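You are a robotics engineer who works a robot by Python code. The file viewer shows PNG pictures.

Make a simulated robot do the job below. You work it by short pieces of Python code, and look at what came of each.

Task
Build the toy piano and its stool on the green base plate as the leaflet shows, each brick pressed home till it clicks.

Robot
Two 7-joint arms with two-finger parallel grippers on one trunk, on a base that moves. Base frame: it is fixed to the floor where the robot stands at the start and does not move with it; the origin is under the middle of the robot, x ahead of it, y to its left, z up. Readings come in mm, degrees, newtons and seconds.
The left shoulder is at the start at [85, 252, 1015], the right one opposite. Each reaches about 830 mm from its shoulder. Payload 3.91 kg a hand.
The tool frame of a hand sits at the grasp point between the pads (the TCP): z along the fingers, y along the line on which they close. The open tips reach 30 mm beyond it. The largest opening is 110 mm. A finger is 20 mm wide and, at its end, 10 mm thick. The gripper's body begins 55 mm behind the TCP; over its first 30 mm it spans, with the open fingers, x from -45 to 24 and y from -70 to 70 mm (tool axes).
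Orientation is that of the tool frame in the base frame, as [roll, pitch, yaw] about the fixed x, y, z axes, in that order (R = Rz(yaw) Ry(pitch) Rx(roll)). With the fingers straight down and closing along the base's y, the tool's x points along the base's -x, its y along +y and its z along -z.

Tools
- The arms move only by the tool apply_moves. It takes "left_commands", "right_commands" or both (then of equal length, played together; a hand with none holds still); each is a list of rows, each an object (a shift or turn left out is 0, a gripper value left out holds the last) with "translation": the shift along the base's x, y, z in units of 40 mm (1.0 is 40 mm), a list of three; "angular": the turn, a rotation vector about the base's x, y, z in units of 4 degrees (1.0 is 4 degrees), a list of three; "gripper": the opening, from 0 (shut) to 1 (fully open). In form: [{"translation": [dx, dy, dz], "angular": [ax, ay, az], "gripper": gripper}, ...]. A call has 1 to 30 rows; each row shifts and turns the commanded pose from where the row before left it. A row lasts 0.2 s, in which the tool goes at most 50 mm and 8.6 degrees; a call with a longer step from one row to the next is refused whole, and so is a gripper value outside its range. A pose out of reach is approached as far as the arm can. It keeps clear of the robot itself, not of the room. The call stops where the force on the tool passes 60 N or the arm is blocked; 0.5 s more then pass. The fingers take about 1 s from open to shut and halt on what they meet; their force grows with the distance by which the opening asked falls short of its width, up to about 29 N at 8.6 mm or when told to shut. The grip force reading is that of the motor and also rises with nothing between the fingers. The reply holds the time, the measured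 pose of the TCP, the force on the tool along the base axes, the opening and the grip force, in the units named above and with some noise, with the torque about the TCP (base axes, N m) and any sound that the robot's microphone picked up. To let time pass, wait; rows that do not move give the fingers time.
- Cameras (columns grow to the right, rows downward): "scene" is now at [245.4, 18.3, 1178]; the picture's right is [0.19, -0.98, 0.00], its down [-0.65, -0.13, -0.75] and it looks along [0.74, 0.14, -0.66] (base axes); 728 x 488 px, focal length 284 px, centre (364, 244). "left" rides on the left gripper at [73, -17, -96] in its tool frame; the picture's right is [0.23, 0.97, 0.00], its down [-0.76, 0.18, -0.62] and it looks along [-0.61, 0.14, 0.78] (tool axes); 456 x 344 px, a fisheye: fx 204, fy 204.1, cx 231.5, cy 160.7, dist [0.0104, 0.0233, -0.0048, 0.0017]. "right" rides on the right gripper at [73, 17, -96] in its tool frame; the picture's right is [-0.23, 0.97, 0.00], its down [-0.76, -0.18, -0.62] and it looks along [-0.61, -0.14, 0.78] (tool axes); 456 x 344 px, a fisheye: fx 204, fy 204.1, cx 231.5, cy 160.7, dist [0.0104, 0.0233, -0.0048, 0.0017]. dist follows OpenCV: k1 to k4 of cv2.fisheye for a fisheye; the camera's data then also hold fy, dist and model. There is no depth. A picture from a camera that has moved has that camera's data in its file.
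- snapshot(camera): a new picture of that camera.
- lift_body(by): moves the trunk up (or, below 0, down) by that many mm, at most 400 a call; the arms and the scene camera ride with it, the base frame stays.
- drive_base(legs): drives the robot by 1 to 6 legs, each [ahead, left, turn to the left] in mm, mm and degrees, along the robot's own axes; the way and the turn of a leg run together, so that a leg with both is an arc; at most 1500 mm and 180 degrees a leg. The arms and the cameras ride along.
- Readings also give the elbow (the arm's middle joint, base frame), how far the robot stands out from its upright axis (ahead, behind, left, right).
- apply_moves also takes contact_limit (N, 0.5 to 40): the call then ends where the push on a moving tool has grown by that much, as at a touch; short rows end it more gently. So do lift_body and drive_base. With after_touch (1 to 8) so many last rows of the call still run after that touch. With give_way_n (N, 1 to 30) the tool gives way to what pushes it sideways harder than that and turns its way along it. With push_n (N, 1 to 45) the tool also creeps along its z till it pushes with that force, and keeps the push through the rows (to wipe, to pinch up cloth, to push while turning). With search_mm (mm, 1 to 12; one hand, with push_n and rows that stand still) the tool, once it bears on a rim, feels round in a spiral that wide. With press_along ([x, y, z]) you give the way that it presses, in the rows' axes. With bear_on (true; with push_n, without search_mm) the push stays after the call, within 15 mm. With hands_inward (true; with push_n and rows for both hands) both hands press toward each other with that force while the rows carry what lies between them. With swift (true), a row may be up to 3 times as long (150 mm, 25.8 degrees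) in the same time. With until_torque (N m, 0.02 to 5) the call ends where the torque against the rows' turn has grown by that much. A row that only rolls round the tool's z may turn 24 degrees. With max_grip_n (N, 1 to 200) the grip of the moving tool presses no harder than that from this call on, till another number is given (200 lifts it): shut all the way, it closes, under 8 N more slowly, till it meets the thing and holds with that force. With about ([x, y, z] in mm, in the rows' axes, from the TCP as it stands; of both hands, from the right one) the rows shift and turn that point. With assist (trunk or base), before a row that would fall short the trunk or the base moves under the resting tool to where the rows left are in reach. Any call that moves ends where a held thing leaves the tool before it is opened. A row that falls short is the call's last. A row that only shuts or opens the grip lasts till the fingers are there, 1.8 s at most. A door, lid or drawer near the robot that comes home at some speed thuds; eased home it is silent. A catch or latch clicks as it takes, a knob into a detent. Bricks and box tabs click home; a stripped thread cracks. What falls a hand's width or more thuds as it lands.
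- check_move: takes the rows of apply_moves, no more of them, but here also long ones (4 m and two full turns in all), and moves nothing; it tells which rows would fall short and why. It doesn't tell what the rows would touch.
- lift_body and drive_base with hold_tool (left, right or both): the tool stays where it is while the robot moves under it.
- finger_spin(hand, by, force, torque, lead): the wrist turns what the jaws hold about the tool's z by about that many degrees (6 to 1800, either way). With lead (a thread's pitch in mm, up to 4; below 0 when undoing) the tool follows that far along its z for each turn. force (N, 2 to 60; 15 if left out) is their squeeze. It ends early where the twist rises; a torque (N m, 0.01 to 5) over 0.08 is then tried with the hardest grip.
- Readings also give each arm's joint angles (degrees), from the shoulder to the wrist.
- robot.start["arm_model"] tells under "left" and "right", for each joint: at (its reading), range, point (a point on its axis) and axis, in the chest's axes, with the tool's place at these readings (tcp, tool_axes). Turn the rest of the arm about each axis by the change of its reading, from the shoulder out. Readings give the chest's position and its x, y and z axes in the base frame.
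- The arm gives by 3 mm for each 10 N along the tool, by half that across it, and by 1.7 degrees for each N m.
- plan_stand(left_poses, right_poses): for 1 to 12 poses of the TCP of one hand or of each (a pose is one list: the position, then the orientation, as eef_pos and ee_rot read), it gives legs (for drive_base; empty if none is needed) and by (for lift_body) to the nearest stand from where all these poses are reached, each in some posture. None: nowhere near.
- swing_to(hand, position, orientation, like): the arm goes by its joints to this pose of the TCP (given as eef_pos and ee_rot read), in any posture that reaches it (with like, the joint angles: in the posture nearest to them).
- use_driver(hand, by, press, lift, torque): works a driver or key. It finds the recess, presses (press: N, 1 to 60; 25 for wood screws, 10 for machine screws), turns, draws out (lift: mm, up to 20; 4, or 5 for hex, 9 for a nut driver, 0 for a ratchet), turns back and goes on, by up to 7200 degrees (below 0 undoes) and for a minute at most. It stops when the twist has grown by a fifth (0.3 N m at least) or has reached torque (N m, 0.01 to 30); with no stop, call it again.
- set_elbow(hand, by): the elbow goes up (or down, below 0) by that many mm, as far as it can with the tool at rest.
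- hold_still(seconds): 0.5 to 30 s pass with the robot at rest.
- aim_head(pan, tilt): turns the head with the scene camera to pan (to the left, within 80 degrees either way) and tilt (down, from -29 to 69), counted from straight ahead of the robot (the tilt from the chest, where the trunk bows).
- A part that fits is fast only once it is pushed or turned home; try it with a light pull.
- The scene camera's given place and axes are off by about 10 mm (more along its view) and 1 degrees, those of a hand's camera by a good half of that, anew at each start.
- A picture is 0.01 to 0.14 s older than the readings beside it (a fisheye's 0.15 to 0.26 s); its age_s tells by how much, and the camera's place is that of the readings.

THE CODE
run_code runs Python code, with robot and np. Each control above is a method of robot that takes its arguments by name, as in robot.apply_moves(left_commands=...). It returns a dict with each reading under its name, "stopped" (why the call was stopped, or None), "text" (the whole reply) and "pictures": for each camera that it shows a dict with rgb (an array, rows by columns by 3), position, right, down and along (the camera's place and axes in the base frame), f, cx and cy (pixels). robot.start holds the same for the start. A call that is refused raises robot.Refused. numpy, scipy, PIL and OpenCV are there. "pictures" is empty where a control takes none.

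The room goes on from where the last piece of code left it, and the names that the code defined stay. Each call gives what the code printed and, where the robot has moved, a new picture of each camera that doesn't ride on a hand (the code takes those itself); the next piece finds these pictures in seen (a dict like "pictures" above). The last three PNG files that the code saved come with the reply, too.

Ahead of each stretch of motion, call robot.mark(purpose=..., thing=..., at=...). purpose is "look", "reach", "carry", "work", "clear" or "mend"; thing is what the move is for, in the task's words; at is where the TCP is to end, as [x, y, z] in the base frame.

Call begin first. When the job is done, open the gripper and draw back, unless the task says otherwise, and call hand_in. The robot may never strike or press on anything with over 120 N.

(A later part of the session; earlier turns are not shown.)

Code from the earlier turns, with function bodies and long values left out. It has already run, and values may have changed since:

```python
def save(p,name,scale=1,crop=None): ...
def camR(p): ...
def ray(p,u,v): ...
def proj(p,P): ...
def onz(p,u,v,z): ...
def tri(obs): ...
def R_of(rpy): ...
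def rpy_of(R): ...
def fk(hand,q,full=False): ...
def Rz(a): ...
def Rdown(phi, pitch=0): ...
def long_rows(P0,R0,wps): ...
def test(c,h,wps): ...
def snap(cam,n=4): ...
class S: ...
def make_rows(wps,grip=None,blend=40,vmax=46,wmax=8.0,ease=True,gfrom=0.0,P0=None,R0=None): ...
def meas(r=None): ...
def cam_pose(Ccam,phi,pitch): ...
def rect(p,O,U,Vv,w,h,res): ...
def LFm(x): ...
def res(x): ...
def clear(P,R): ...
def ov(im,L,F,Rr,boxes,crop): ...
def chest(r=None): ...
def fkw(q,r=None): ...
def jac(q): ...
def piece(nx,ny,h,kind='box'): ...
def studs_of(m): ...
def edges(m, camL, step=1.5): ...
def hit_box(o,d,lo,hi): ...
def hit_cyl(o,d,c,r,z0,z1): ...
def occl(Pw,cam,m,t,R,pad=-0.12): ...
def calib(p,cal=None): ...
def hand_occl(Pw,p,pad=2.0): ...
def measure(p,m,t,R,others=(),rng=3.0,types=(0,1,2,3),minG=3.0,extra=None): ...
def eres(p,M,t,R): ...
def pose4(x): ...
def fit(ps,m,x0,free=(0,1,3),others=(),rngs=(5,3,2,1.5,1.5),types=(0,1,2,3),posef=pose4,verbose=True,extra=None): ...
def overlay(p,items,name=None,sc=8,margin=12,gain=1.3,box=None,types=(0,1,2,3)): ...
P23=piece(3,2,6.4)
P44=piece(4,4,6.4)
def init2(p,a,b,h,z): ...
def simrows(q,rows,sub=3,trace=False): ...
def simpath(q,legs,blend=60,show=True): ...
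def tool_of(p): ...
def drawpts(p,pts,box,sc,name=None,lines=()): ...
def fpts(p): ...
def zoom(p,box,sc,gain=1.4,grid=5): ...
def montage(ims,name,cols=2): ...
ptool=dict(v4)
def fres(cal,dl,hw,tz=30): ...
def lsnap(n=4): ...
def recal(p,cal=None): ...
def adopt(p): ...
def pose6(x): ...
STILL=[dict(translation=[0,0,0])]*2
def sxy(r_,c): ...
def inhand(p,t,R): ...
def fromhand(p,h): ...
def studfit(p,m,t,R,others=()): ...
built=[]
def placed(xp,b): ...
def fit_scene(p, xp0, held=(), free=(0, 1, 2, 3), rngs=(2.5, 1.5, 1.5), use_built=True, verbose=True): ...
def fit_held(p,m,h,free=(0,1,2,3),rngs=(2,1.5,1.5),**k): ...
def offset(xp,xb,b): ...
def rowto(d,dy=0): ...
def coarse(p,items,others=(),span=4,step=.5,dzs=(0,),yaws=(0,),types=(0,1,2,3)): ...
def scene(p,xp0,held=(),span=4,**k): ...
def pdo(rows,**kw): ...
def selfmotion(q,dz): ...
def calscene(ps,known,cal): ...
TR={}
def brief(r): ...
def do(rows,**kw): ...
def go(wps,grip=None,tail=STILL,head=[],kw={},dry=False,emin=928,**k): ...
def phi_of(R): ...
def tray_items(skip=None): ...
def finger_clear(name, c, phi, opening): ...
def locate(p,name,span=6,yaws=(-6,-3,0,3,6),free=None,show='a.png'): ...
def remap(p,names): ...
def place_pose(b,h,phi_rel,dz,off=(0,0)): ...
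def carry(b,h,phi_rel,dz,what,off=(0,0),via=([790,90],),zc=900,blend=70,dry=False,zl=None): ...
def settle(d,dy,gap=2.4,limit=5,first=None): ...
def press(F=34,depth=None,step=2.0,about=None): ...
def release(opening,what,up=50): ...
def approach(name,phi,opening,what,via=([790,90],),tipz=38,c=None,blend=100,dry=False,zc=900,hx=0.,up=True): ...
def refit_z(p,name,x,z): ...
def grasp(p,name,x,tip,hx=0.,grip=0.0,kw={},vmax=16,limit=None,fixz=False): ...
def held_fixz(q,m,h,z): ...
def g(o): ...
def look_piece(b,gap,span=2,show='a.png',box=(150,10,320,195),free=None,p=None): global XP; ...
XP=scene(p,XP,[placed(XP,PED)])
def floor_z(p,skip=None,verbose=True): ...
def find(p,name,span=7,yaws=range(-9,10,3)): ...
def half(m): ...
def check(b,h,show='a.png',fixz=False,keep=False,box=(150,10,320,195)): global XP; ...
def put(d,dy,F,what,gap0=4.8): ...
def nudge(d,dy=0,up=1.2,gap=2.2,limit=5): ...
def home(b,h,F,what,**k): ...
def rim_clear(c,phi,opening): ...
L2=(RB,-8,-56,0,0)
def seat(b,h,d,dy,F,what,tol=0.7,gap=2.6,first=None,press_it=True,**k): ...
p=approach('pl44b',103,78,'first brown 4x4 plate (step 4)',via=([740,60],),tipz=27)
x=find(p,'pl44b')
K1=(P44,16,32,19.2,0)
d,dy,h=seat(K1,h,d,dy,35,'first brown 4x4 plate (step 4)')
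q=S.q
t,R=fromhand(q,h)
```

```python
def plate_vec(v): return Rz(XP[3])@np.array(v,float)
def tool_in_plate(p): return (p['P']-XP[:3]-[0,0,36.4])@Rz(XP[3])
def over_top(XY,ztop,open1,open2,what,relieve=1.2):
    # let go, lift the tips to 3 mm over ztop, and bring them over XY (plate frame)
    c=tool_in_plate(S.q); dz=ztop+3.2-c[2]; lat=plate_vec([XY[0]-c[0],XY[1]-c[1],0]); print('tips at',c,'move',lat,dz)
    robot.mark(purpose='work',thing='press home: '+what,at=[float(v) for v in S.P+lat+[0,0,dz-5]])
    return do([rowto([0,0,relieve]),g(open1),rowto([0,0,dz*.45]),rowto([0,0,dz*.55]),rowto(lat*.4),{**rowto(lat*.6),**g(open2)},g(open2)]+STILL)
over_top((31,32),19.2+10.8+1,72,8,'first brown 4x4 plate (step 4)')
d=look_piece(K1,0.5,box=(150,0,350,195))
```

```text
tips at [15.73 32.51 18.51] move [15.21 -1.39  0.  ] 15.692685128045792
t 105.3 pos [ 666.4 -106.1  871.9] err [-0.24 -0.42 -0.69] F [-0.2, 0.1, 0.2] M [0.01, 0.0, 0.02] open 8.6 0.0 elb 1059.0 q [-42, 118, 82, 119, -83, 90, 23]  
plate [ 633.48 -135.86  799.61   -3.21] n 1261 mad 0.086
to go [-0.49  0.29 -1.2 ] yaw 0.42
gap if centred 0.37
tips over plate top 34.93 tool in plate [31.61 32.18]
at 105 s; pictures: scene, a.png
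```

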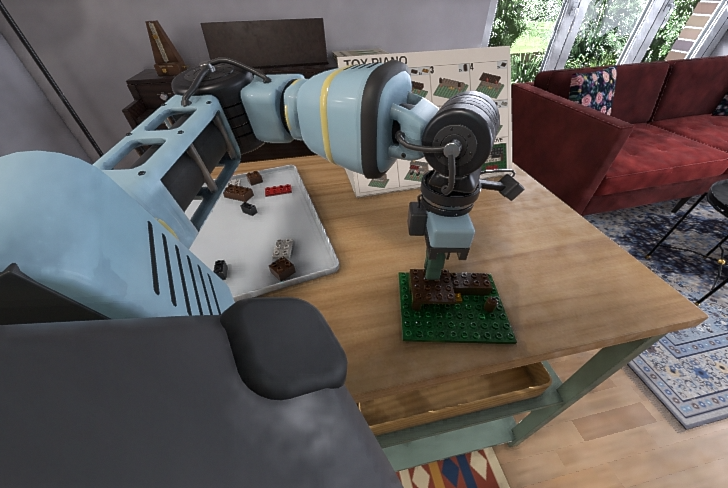

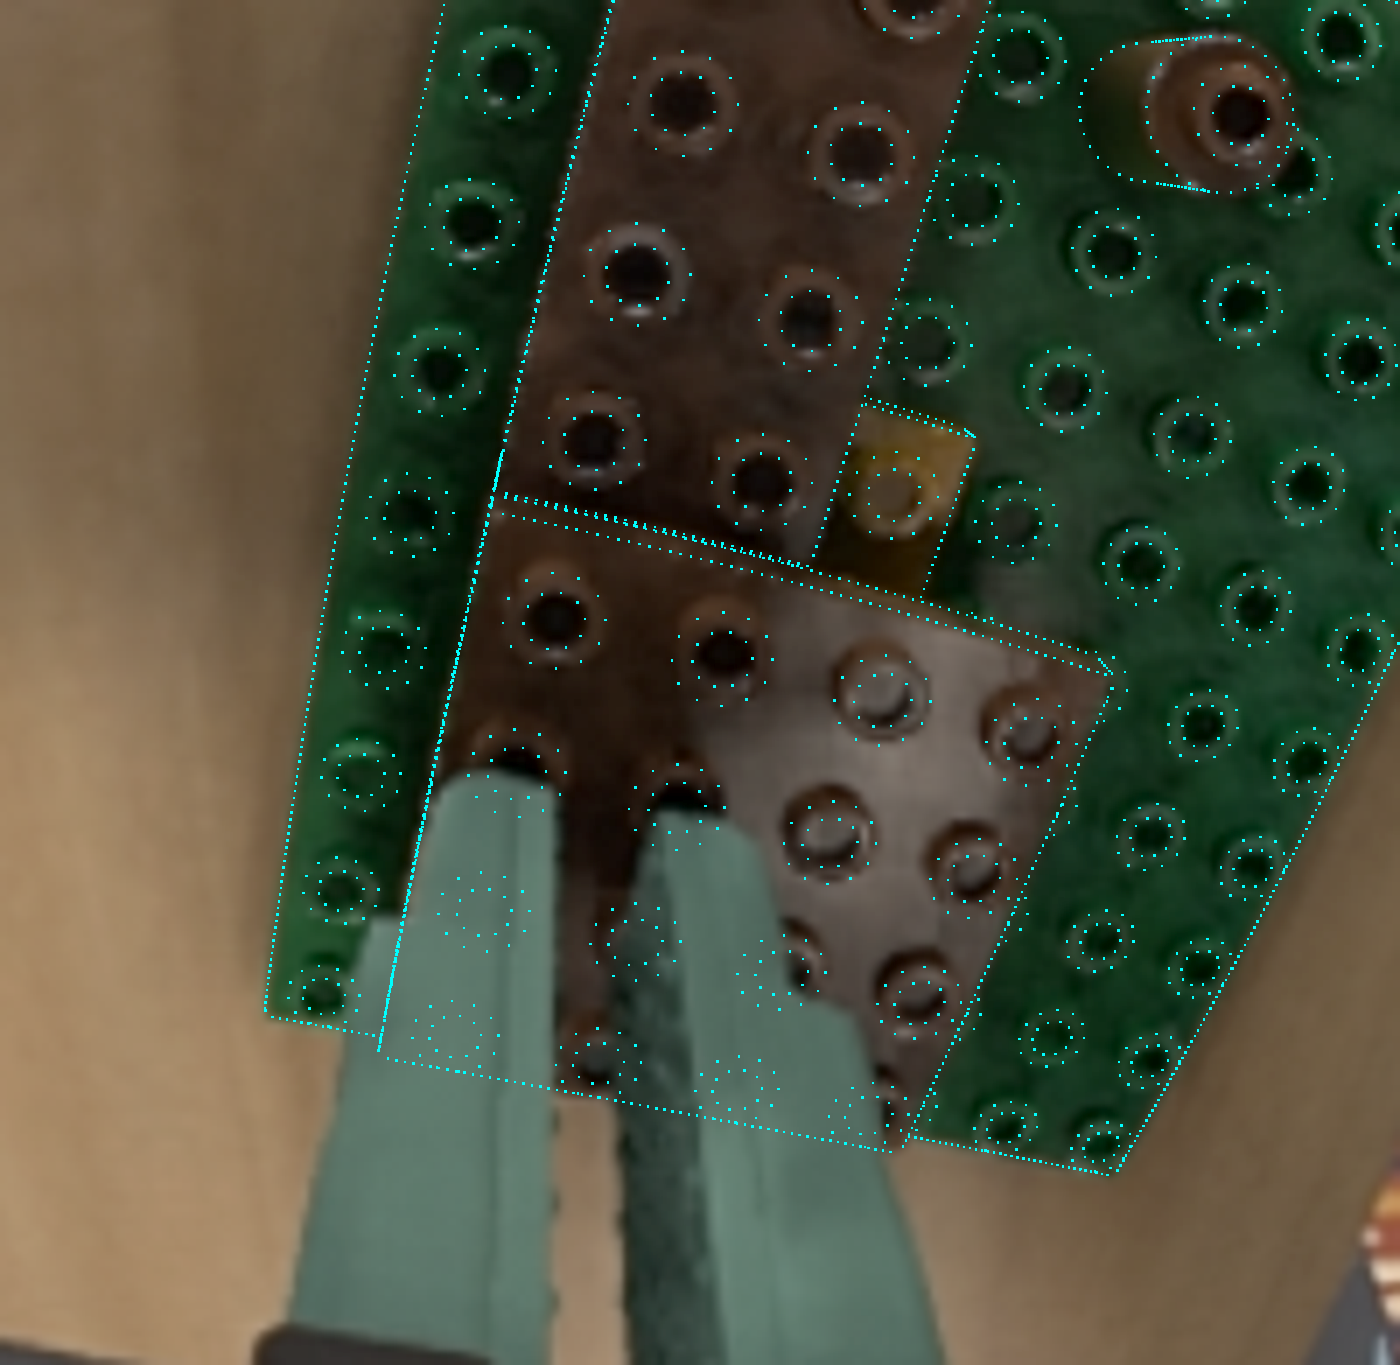

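```python
r=press(38,depth=33)
d=look_piece(K1,0.2,box=(150,0,350,195),show=None)
q=S.q; m,t,R=placed(XP,K1); fit([q],P44,list(t)+[XP[3],0,0],free=range(6),posef=pose6,rngs=(2,1.5,1.5)); print(t)
```

```text
t 108.4 pos [ 666.6 -106.9  866.2] err [-0.04 -1.22  0.  ] F [0.5, 0.5, 6.9] M [0.03, 0.06, 0.01] open 8.1 0.0 elb 1056.1 q [-42, 119, 81, 120, -83, 89, 24] HEARD click STOP stopped in row 13 (left hand): the force on the tool changed by as much as was asked; the 
plate [ 630.2  -136.47  799.2    -3.13] n 1296 mad 0.088
to go [-0.61  0.17 -1.35] yaw 0.52
gap if centred 0.6
tips over plate top 29.28 tool in plate [33.08 30.63]
fit [ 648.61 -105.72  826.44   -3.76   -0.3    -0.65] n 261 mad 0.141
[ 647.92 -105.39  824.8 ]
at 108 s; pictures: scene
```

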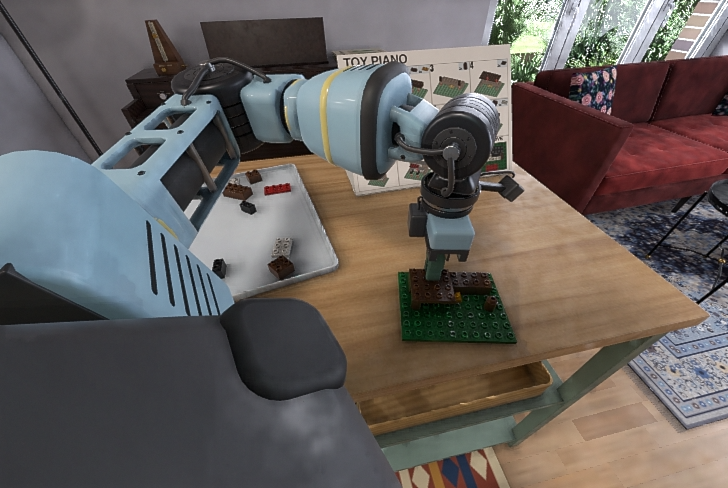

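```python
built.append(K1)
robot.mark(purpose='clear',thing='first brown 4x4 plate (step 4)',at=[666,-106,905])
p=approach('pl44a',83.3,78,'second brown 4x4 plate (step 4)',via=([790,110],[850,400]),tipz=27,zc=905)
x=find(p,'pl44a')
```

```text
clear [(34.2, 'tile2'), (90.2, 'br24a')]
t 112.5 pos [856.2 554.2 860.9] err [-1.18 -0.97  0.6 ] F [0.0, 0.2, 0.2] M [0.03, -0.02, -0.02] open 78.5 0.1 elb 1007.2 q [-51, 45, 97, 74, -96, 99, -100]  
   pl44a [857.76 553.95 802.64  83.5 ] 528 0.2
floor 802.76 from cmd 803.32
fit [857.77 553.9  802.76  83.5 ] n 530 mad 0.094
at 113 s; pictures: scene, a.png, b.png
```

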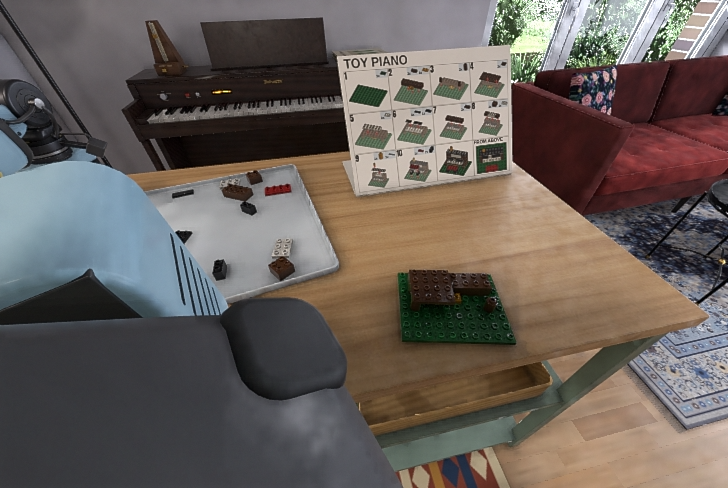

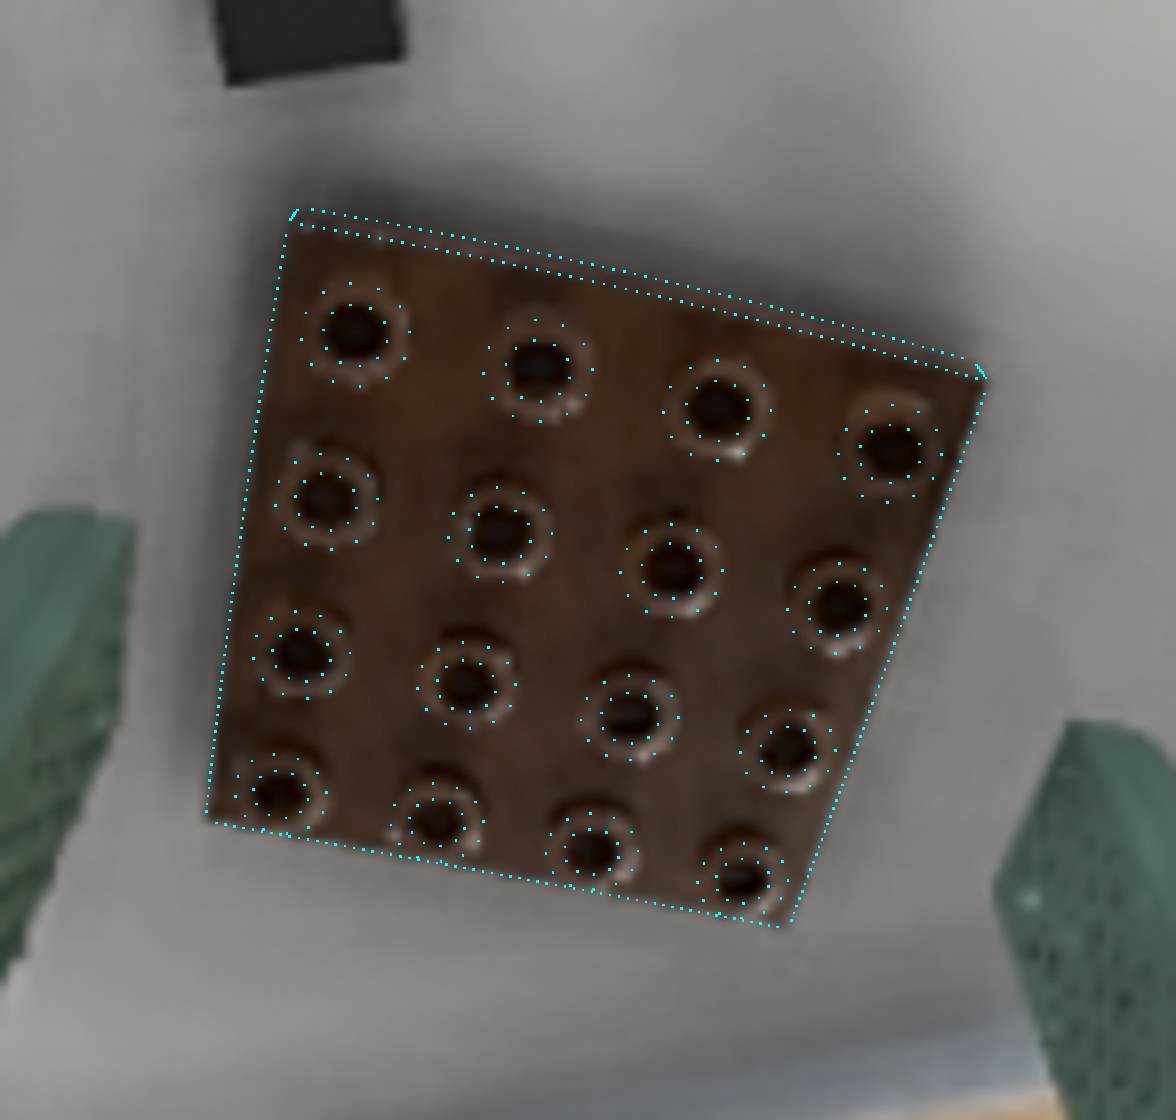

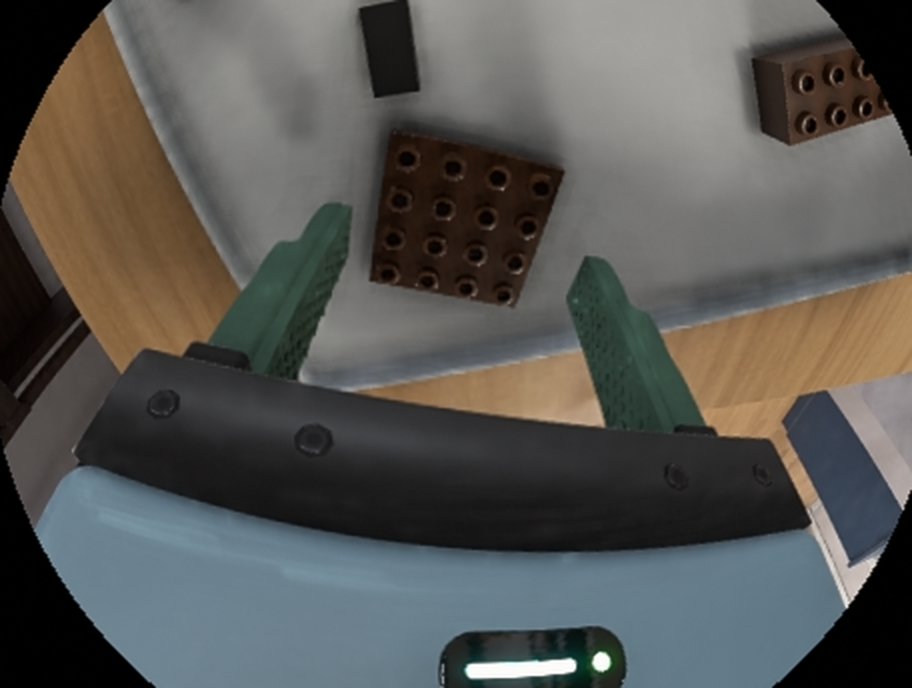

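```python
h=grasp(p,'pl44a',x,tip=2.0,limit=6,vmax=11)
K2=(P44,16,-32,19.2,0)
XPN=np.array([633.0,-135.6,800.0,-3.2])
carry(K2,h,90,9,'second brown 4x4 plate (step 4)',via=([850,400],[780,90]),off=(0,-2.5),zc=905)
d,dy,h=check(K2,h,show='a.png',box=(150,0,350,195))
```

```text
grasp d [  2.32   0.34 -24.26] dyaw 0.16
t 114.5 pos [859.1 554.1 834.6] err [-0.6  -1.42 -1.44] F [0.2, 0.3, 0.3] M [0.01, 0.0, -0.01] open 78.5 0.1 elb 988.9 q [-49, 45, 94, 73, -96, 97, -100]  
t 115.4 pos [859.2 553.9 834.5] err [-0.5  -1.62 -1.54] F [0.2, 0.1, -0.5] M [0.0, 0.02, -0.03] open 62.5 28.5 elb 988.9 q [-49, 45, 94, 73, -97, 97, -100]  
held [857.01 553.84 802.86  83.38] in hand [ 0.55  0.12 30.73] yaw 0.1
t 120.3 pos [ 647.3 -170.3  862.8] err [ 0.1   0.1  -2.53] F [0.4, -0.1, -0.3] M [0.02, -0.04, 0.02] open 62.5 29.0 elb 1042.0 q [-47, 130, 88, 110, -84, 92, 26]  
held [ 646.48 -171.92  832.52   87.05] in hand [ 0.72  0.01 30.29] yaw 0.23
plate [ 630.87 -135.49  800.18   -2.96] n 870 mad 0.118
to go [-1.29  3.64 -6.73] yaw -0.02
at 120 s; pictures: scene, a.png
```

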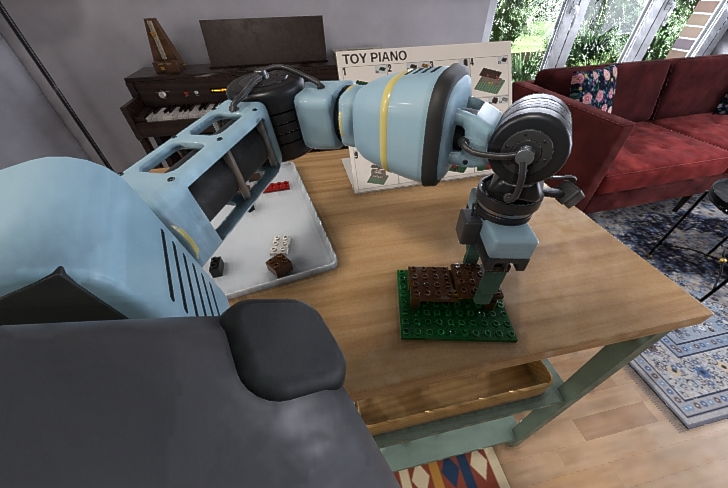

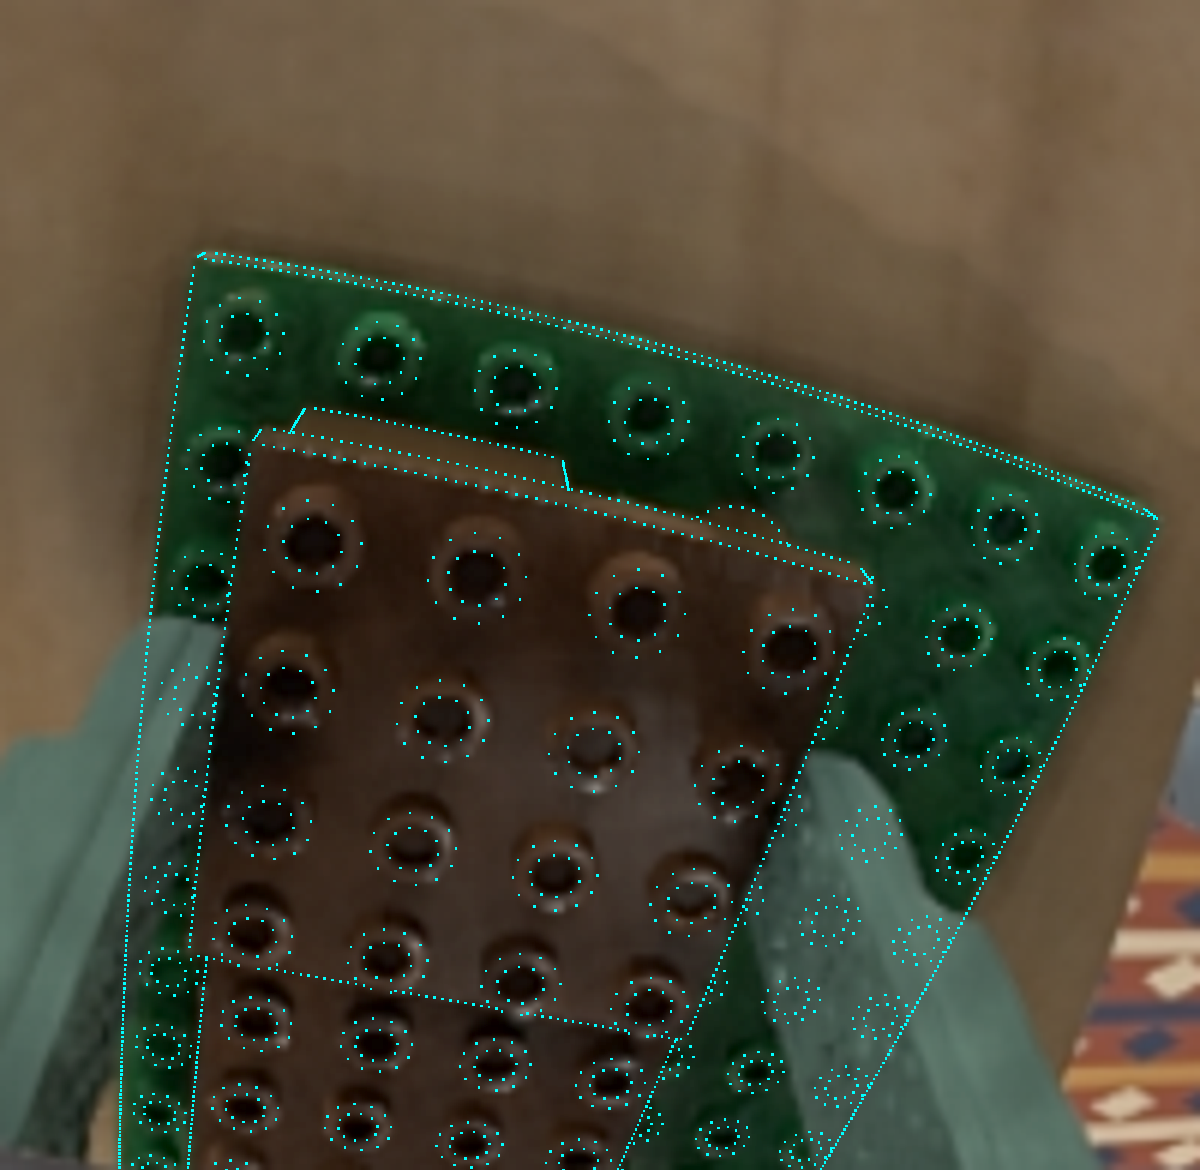

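```python
d,dy,h=seat(K2,h,d,dy,30,'second brown 4x4 plate (step 4)',first=0.8)
q=S.q; t,R=fromhand(q,h); fit([q],P44,list(t)+[rpy_of(R)[2],0,0],free=range(6),posef=pose6,rngs=(2,1.5,1.5))
```

```text
t 121.9 pos [ 645.5 -167.9  860.7] err [-0.41 -1.14 -0.49] F [0.6, -0.4, 1.4] M [-0.03, -0.03, 0.03] open 62.5 29.4 elb 1039.6 q [-47, 130, 87, 111, -84, 91, 26]  
held [ 644.85 -168.98  829.45   87.02] in hand [ 0.66 -0.   30.35] yaw 0.26
plate [ 630.53 -136.07  800.07   -3.13] n 912 mad 0.112
to go [-0.09  0.08 -3.78] yaw -0.15
t 124.6 pos [ 645.  -168.3  856.1] err [-0.91 -1.54  0.  ] F [1.5, -0.1, 2.8] M [0.06, 0.14, 0.01] open 62.5 29.0 elb 1041.4 q [-46, 130, 86, 111, -84, 90, 26] HEARD click STOP stopped in row 11 (left hand): the force on the tool changed by as much as was asked; the 
held [ 644.97 -169.79  824.51   86.94] in hand [ 0.68  0.02 30.4 ] yaw 0.21
plate [ 630.7  -136.78  798.74   -3.18] n 870 mad 0.107
to go [-0.07  0.17 -0.17] yaw -0.11
fit [ 644.99 -169.86  824.59   86.89   -0.28   -0.18] n 473 mad 0.095
at 125 s; pictures: scene
```

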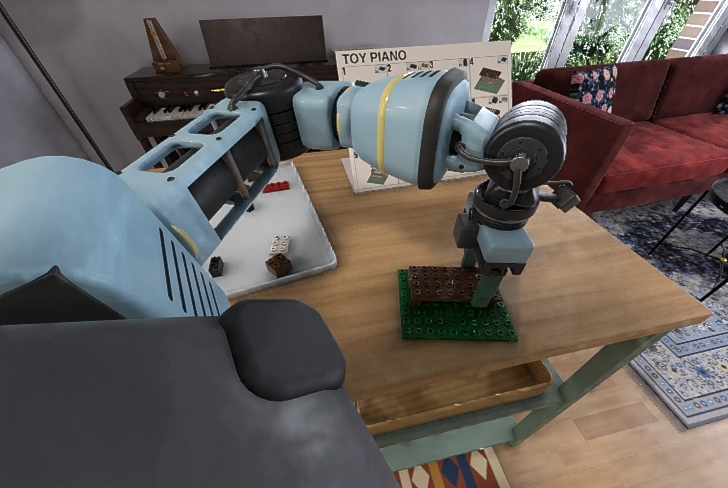

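```python
built.append(K2)
print(TR['wpl_b'],TR['br22b'],TR['br24d'],rim_clear(TR['wpl_b'],12,56))
approach('wpl_b',12,56,'first white 2x3 plate (step 5)',via=([820,60],),tipz=34,zc=905,dry=True)
release(72,'second brown 4x4 plate (step 4)')
p=approach('wpl_b',12,56,'first white 2x3 plate (step 5)',via=([820,60],),tipz=34,zc=905)
x=find(p,'wpl_b'); print(finger_clear('wpl_b',x,x[3]-90,56),rim_clear(x,x[3]-90,56))
```

```text
[1013.88  338.23  803.3   102.06] [1033.47  277.77  803.3    33.48] [961.74 299.81 803.3   68.91] 10.5
clear [(5.2, 'br22b'), (26.6, 'br24d')]
17 every row is in reach elbow min 999.0 [ -42.   79.   92.   58. -100.  101. -152.  714.  390. 1005.    0.]
t 125.3 pos [ 644.8 -167.1  854.7] err [-1.11 -0.34 -1.4 ] F [-0.2, -0.9, -0.2] M [0.0, -0.01, 0.03] open 71.7 0.1 elb 1046.0 q [-47, 130, 86, 111, -84, 90, 26]  
clear [(5.2, 'br22b'), (26.6, 'br24d')]
t 129.1 pos [1013.4  339.1  867.5] err [-0.48  0.87  0.2 ] F [-0.7, 0.3, -0.5] M [0.0, 0.01, 0.02] open 55.6 0.0 elb 1000.8 q [-40, 79, 90, 58, -100, 101, -153]  
   br24d [962.12 299.47 801.11  68.8 ] 251 0.16
   wpl_b [1014.62  337.68  802.54  102.04] 257 0.17
   br22b [1033.27  278.16  800.79   33.74] 156 0.14
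   red [979.97 206.67 801.51 104.17] 211 0.17
floor 801.62 from cmd 803.03
fit [1014.97  337.79  801.62  102.  ] n 258 mad 0.095
[(3.7, 'br22b'), (27.2, 'br24d')] 9.6
at 129 s; pictures: scene, a.png, b.png
```

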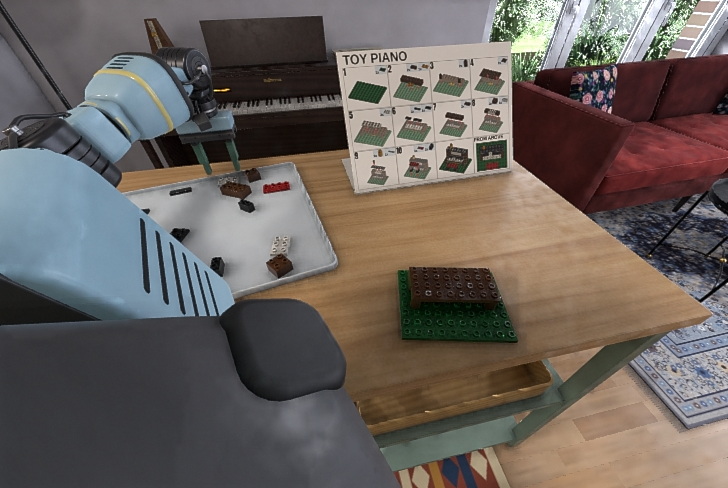

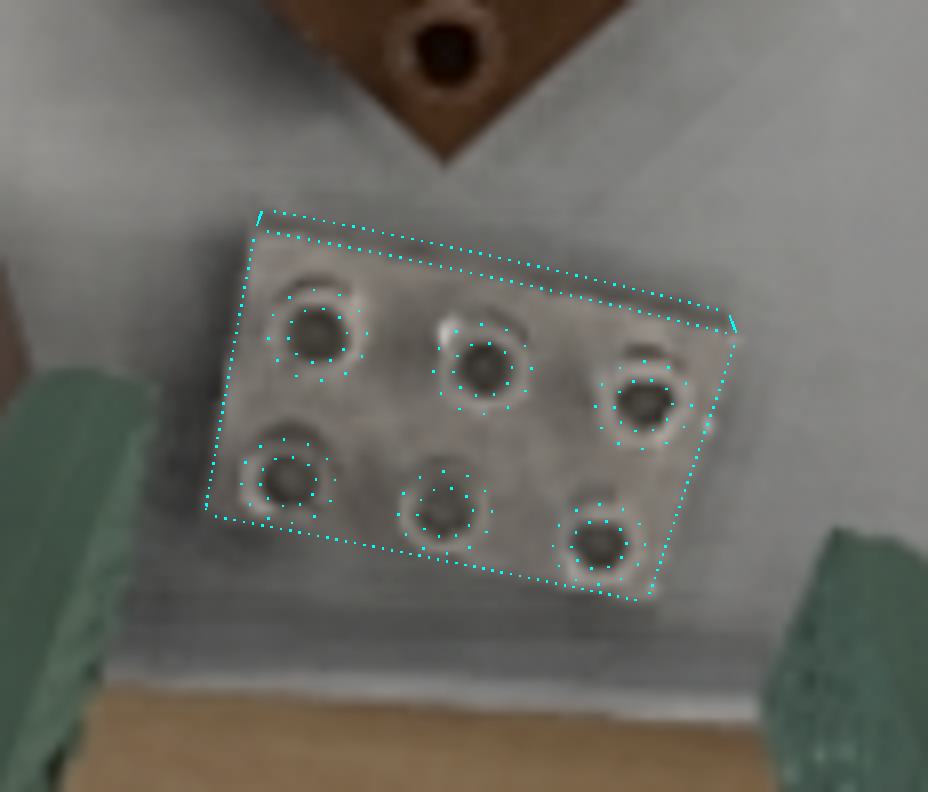

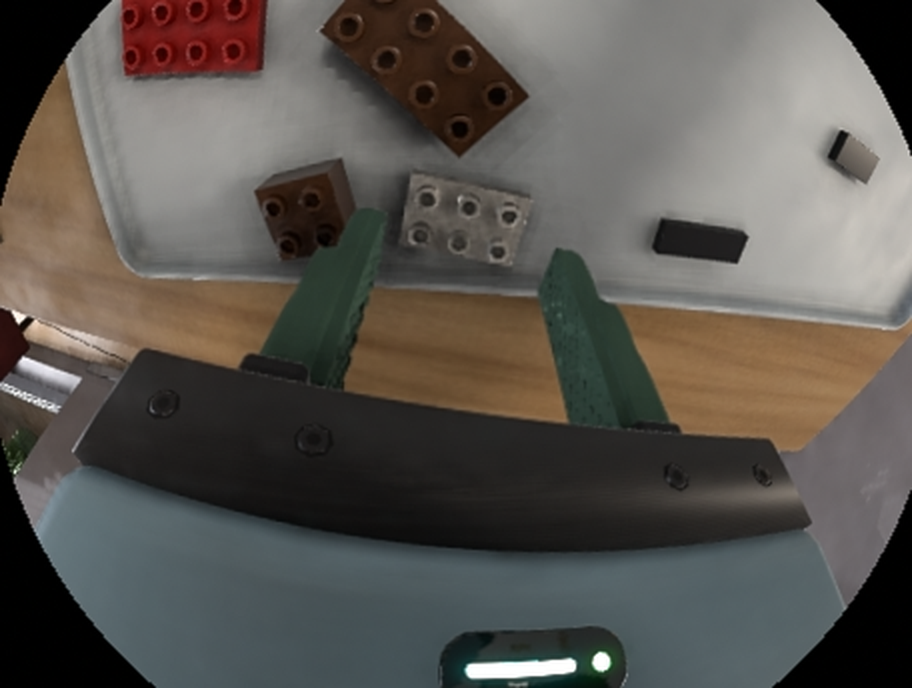

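```python
pt=calib(ptool)
for u,v in[(159.5,121.5),(150,122),(170,103.5),(185.2,103.8),(305,150),(314,153.5)]:
    dd=ray(pt,u,v); P=pt['position']+dd*(9.5-pt['position'][0])/dd[0]; print((u,v),'thickness',round(abs(P[1])-34.1,1),'above tip',round(30-P[2],1))
x=refit_z(p,'wpl_b',x,801.9)
h=grasp(p,'wpl_b',x,tip=3.0,limit=5,vmax=11)
q=S.q; zf=floor_z(q); print('tips above floor',q['P'][2]-30-zf)
```

```text
(159.5, 121.5) thickness 8.9 above tip 27.3
(150, 122) thickness 13.7 above tip 29.5
(170, 103.5) thickness 9.3 above tip 2.9
(185.2, 103.8) thickness -0.1 above tip -0.5
(305, 150) thickness 7.8 above tip 27.1
(314, 153.5) thickness 13.7 above tip 28.8
fit [1014.86  337.75  801.9   102.01] n 258 mad 0.091
grasp d [  1.21  -0.26 -30.83] dyaw -0.02
t 131.1 pos [1014.9  338.   835.4] err [-0.19  0.03 -1.07] F [0.0, -0.9, 0.1] M [0.01, 0.02, -0.01] open 55.6 0.0 elb 1000.4 q [-40, 78, 84, 59, -97, 95, -152]  
t 132.1 pos [1014.8  338.2  835.4] err [-0.29  0.23 -1.07] F [-0.7, 0.3, -0.4] M [0.0, -0.01, -0.02] open 46.9 28.9 elb 1000.4 q [-40, 78, 84, 59, -97, 95, -152]  
held [1013.58  337.73  804.39  102.02] in hand [ 0.53  0.05 30.64] yaw -89.6
   br24d [960.93 300.26 803.87  68.77] 230 0.2
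   br22b [1032.17  278.81  803.07   33.51] 157 0.14
   red [978.67 206.97 803.3  103.96] 136 0.21
floor 803.36 from cmd 803.16
tips above floor 1.67011058490516
at 132 s; pictures: scene, a.png
```

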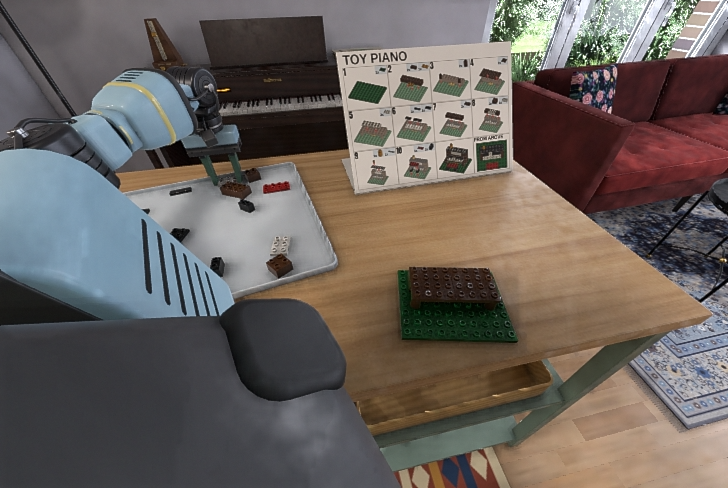

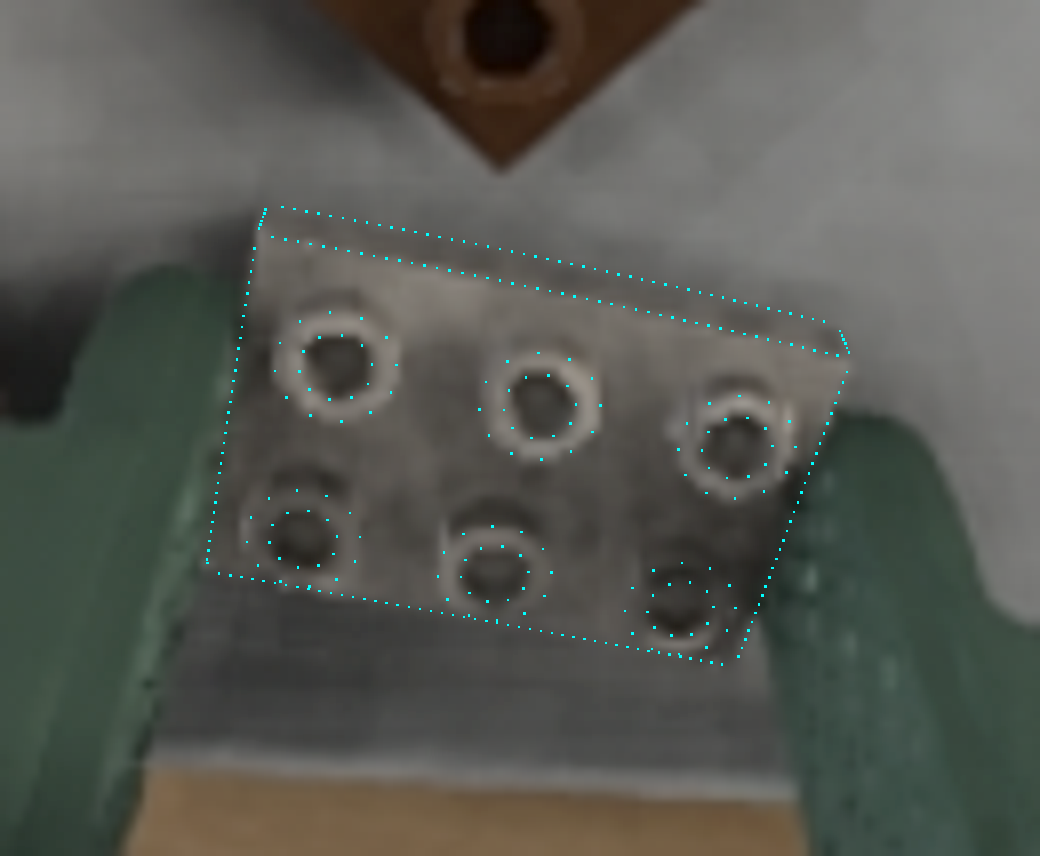

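```python
h=held_fixz(q,P23,h,31.5)
W1=(P23,0,24,25.6,90)
XPN=np.array([632.2,-135.3,800.6,-3.2])
carry(W1,h,0,8.5,'first white 2x3 plate (step 5)',via=([820,60],),zc=905)
d,dy,h=check(W1,h,fixz=True,box=(150,0,350,195))
```

```text
held [1013.96  337.95  803.53  102.09] in hand [ 0.12  0.19 31.5 ] yaw -89.53
t 135.9 pos [ 631.5 -111.4  872.2] err [-2.15  0.14 -0.4 ] F [0.0, 0.0, -0.1] M [-0.03, 0.01, 0.01] open 46.9 28.7 elb 1044.1 q [-45, 122, 88, 123, -82, 93, -60]  
held [ 632.29 -112.95  840.01   86.59] in hand [-0.16  0.13 31.5 ] yaw -89.77
plate [ 631.11 -137.41  799.97   -3.29] n 1490 mad 0.091
to go [ 0.2  -0.5  -8.04] yaw 0.13
at 136 s; pictures: scene, a.png
```

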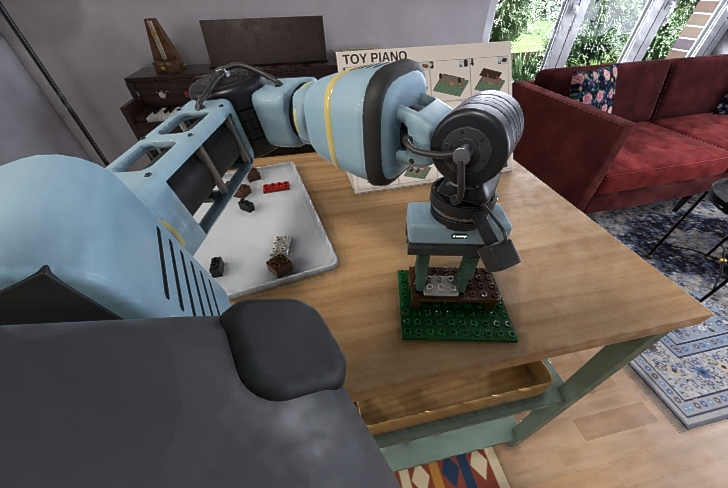

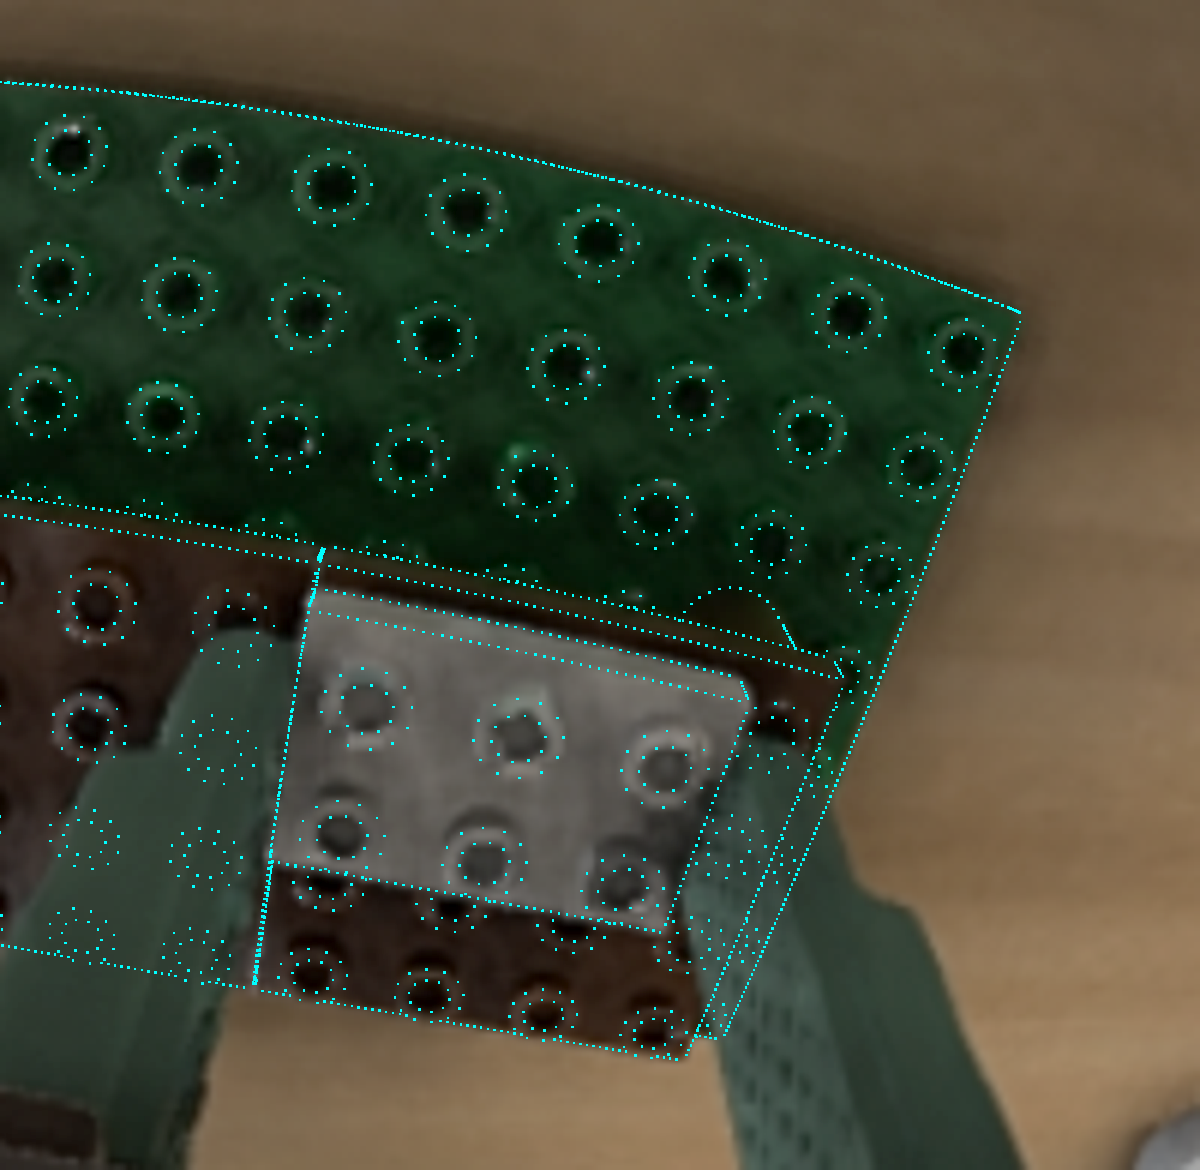

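```python
d,dy,h=seat(W1,h,d,dy,0,'',gap=2.0,press_it=False,fixz=True,tol=0.6)
if np.hypot(d[0],d[1])<0.7 and -d[2]<4.0:
    over_top((0.5,24),25.6+10.8+3.2,54,22,'first white 2x3 plate (step 5)')
    d=look_piece(W1,3.0,box=(150,30,350,195))
```

```text
t 137.5 pos [ 631.9 -112.3  865.9] err [-1.95 -0.26 -0.66] F [-0.4, -0.5, 2.2] M [0.0, -0.03, 0.03] open 46.9 28.9 elb 1043.7 q [-46, 122, 88, 123, -83, 92, -60]  
held [ 632.38 -112.86  834.17   86.66] in hand [-0.19  0.15 31.5 ] yaw -89.81
plate [ 630.45 -136.85  799.68   -3.21] n 1522 mad 0.087
to go [-0.58 -0.03 -2.49] yaw 0.12
NOT PRESSED
tips at [ 0.43 23.81 29.59] move [0.08 0.19 0.  ] 13.209749732615219
t 140.2 pos [ 632.3 -111.8  878.9] err [-1.63  0.05 -2.07] F [-0.2, 0.2, 0.1] M [-0.01, -0.02, 0.0] open 21.7 0.0 elb 1048.6 q [-44, 122, 88, 122, -81, 93, -60]  
plate [ 628.89 -137.    799.71   -3.22] n 1620 mad 0.077
to go [ 0.18  0.07 -4.08] yaw 0.06
gap if centred 3.68
tips over plate top 42.48 tool in plate [ 1.02 24.27]
at 140 s; pictures: scene, a.png
```

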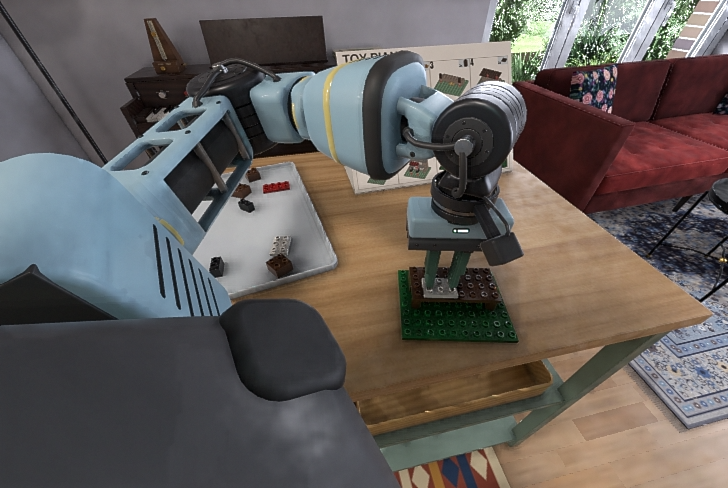

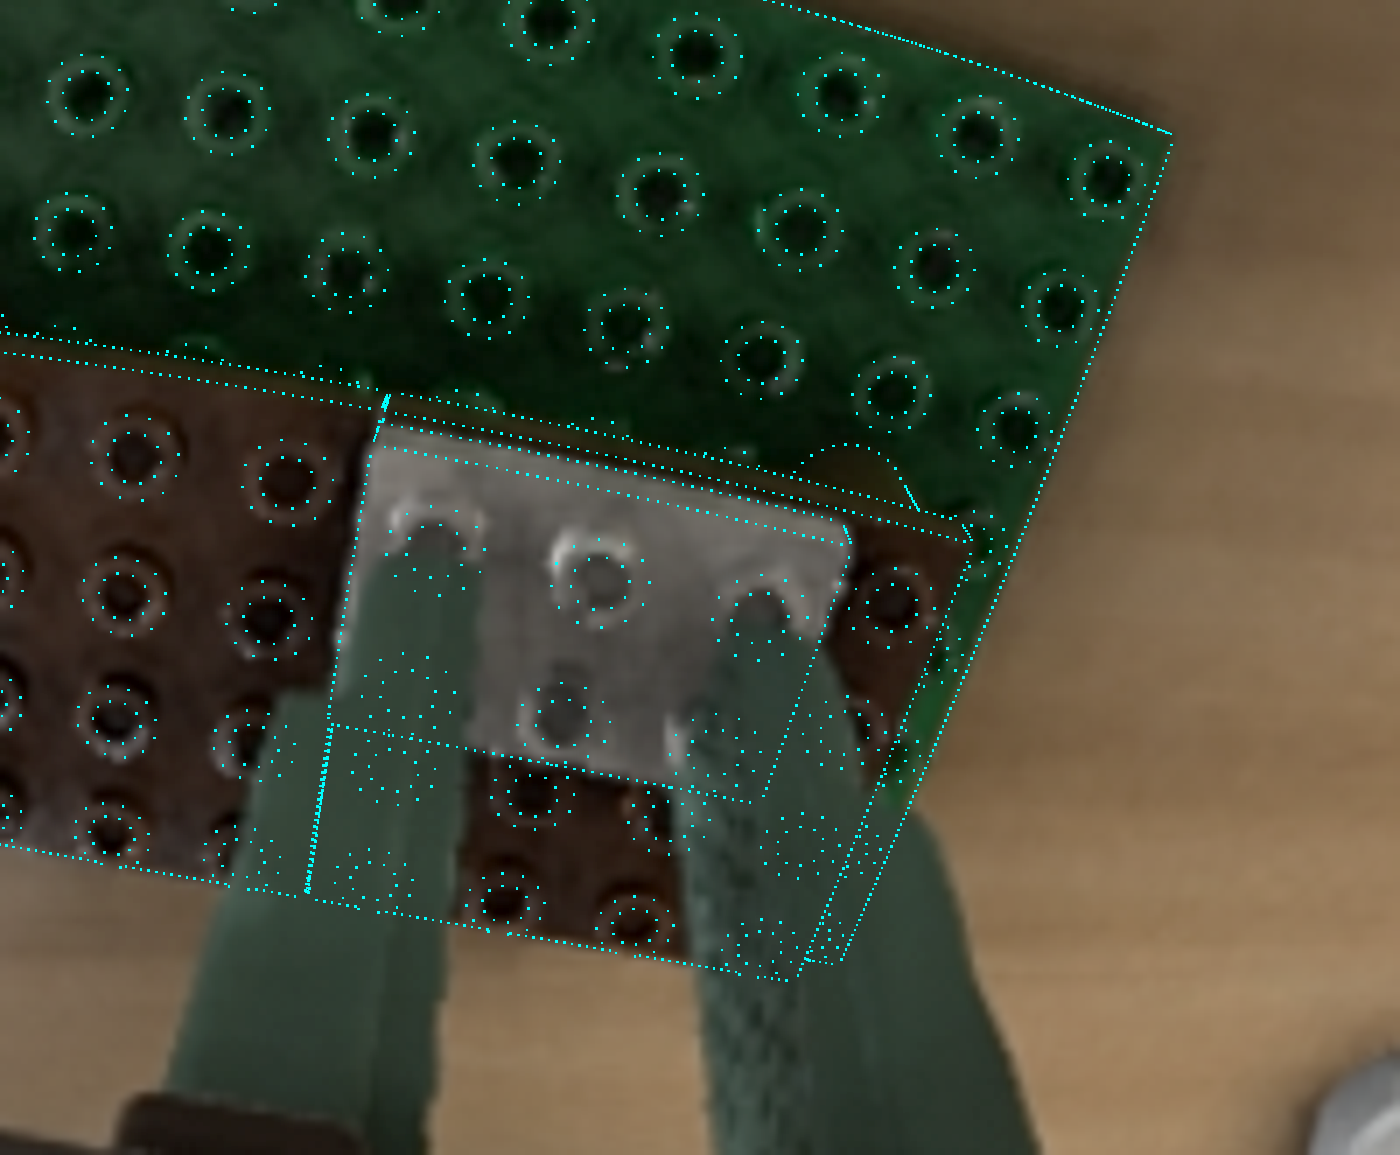

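```python
r=press(25,depth=27,step=1.8)
d=look_piece(W1,0.2,show=None)
```

```text
t 143.1 pos [ 633.  -113.   873.5] err [-0.93 -1.15  0.  ] F [0.7, -0.5, 3.4] M [0.03, 0.03, 0.0] open 21.5 0.1 elb 1048.6 q [-44, 122, 87, 123, -82, 92, -60] HEARD click STOP stopped in row 12 (left hand): the force on the tool changed by as much as was asked; the 
plate [ 630.34 -137.04  800.53   -3.2 ] n 1548 mad 0.084
to go [ 0.42  0.01 -0.76] yaw 0.6
gap if centred 0.11
tips over plate top 35.78 tool in plate [ 1.53 23.47]
at 143 s; pictures: scene
```

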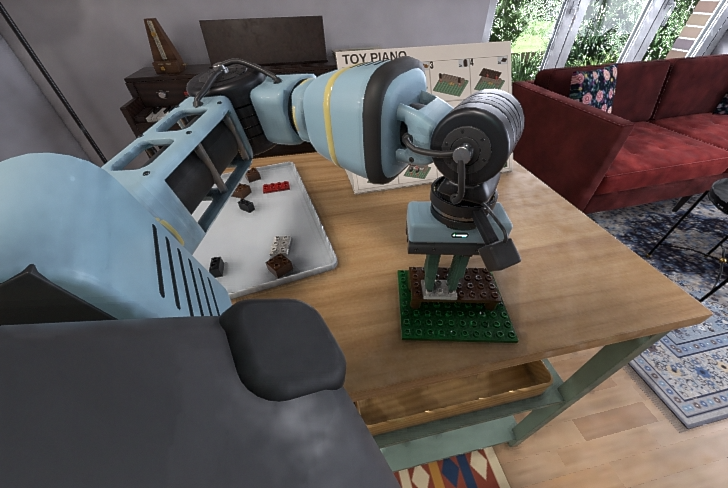

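```python
built.append(W1)
robot.mark(purpose='clear',thing='first white 2x3 plate (step 5)',at=[633,-112,905])
p=approach('wpl_a',1,46,'second white 2x3 plate (step 5)',via=(),tipz=30,zc=905)
x=find(p,'wpl_a')
```

```text
clear [(30.8, 'br22a'), (66.9, 'blk_a')]
t 145.5 pos [765.4 155.  860.3] err [ 0.   0.4 -3. ] F [-0.7, -0.1, -0.2] M [-0.02, 0.03, 0.03] open 45.7 0.0 elb 982.2 q [-40, 67, 88, 130, -87, 102, -103]  
   wpl_a [ 765.54  154.23  802.17 -179.03] 288 0.17
   br22a [ 707.47  143.14  801.2  -134.  ] 168 0.18
floor 801.59 from cmd 800.35
fit [ 765.78  154.29  801.59 -179.01] n 286 mad 0.108
at 146 s; pictures: scene, a.png, b.png
```

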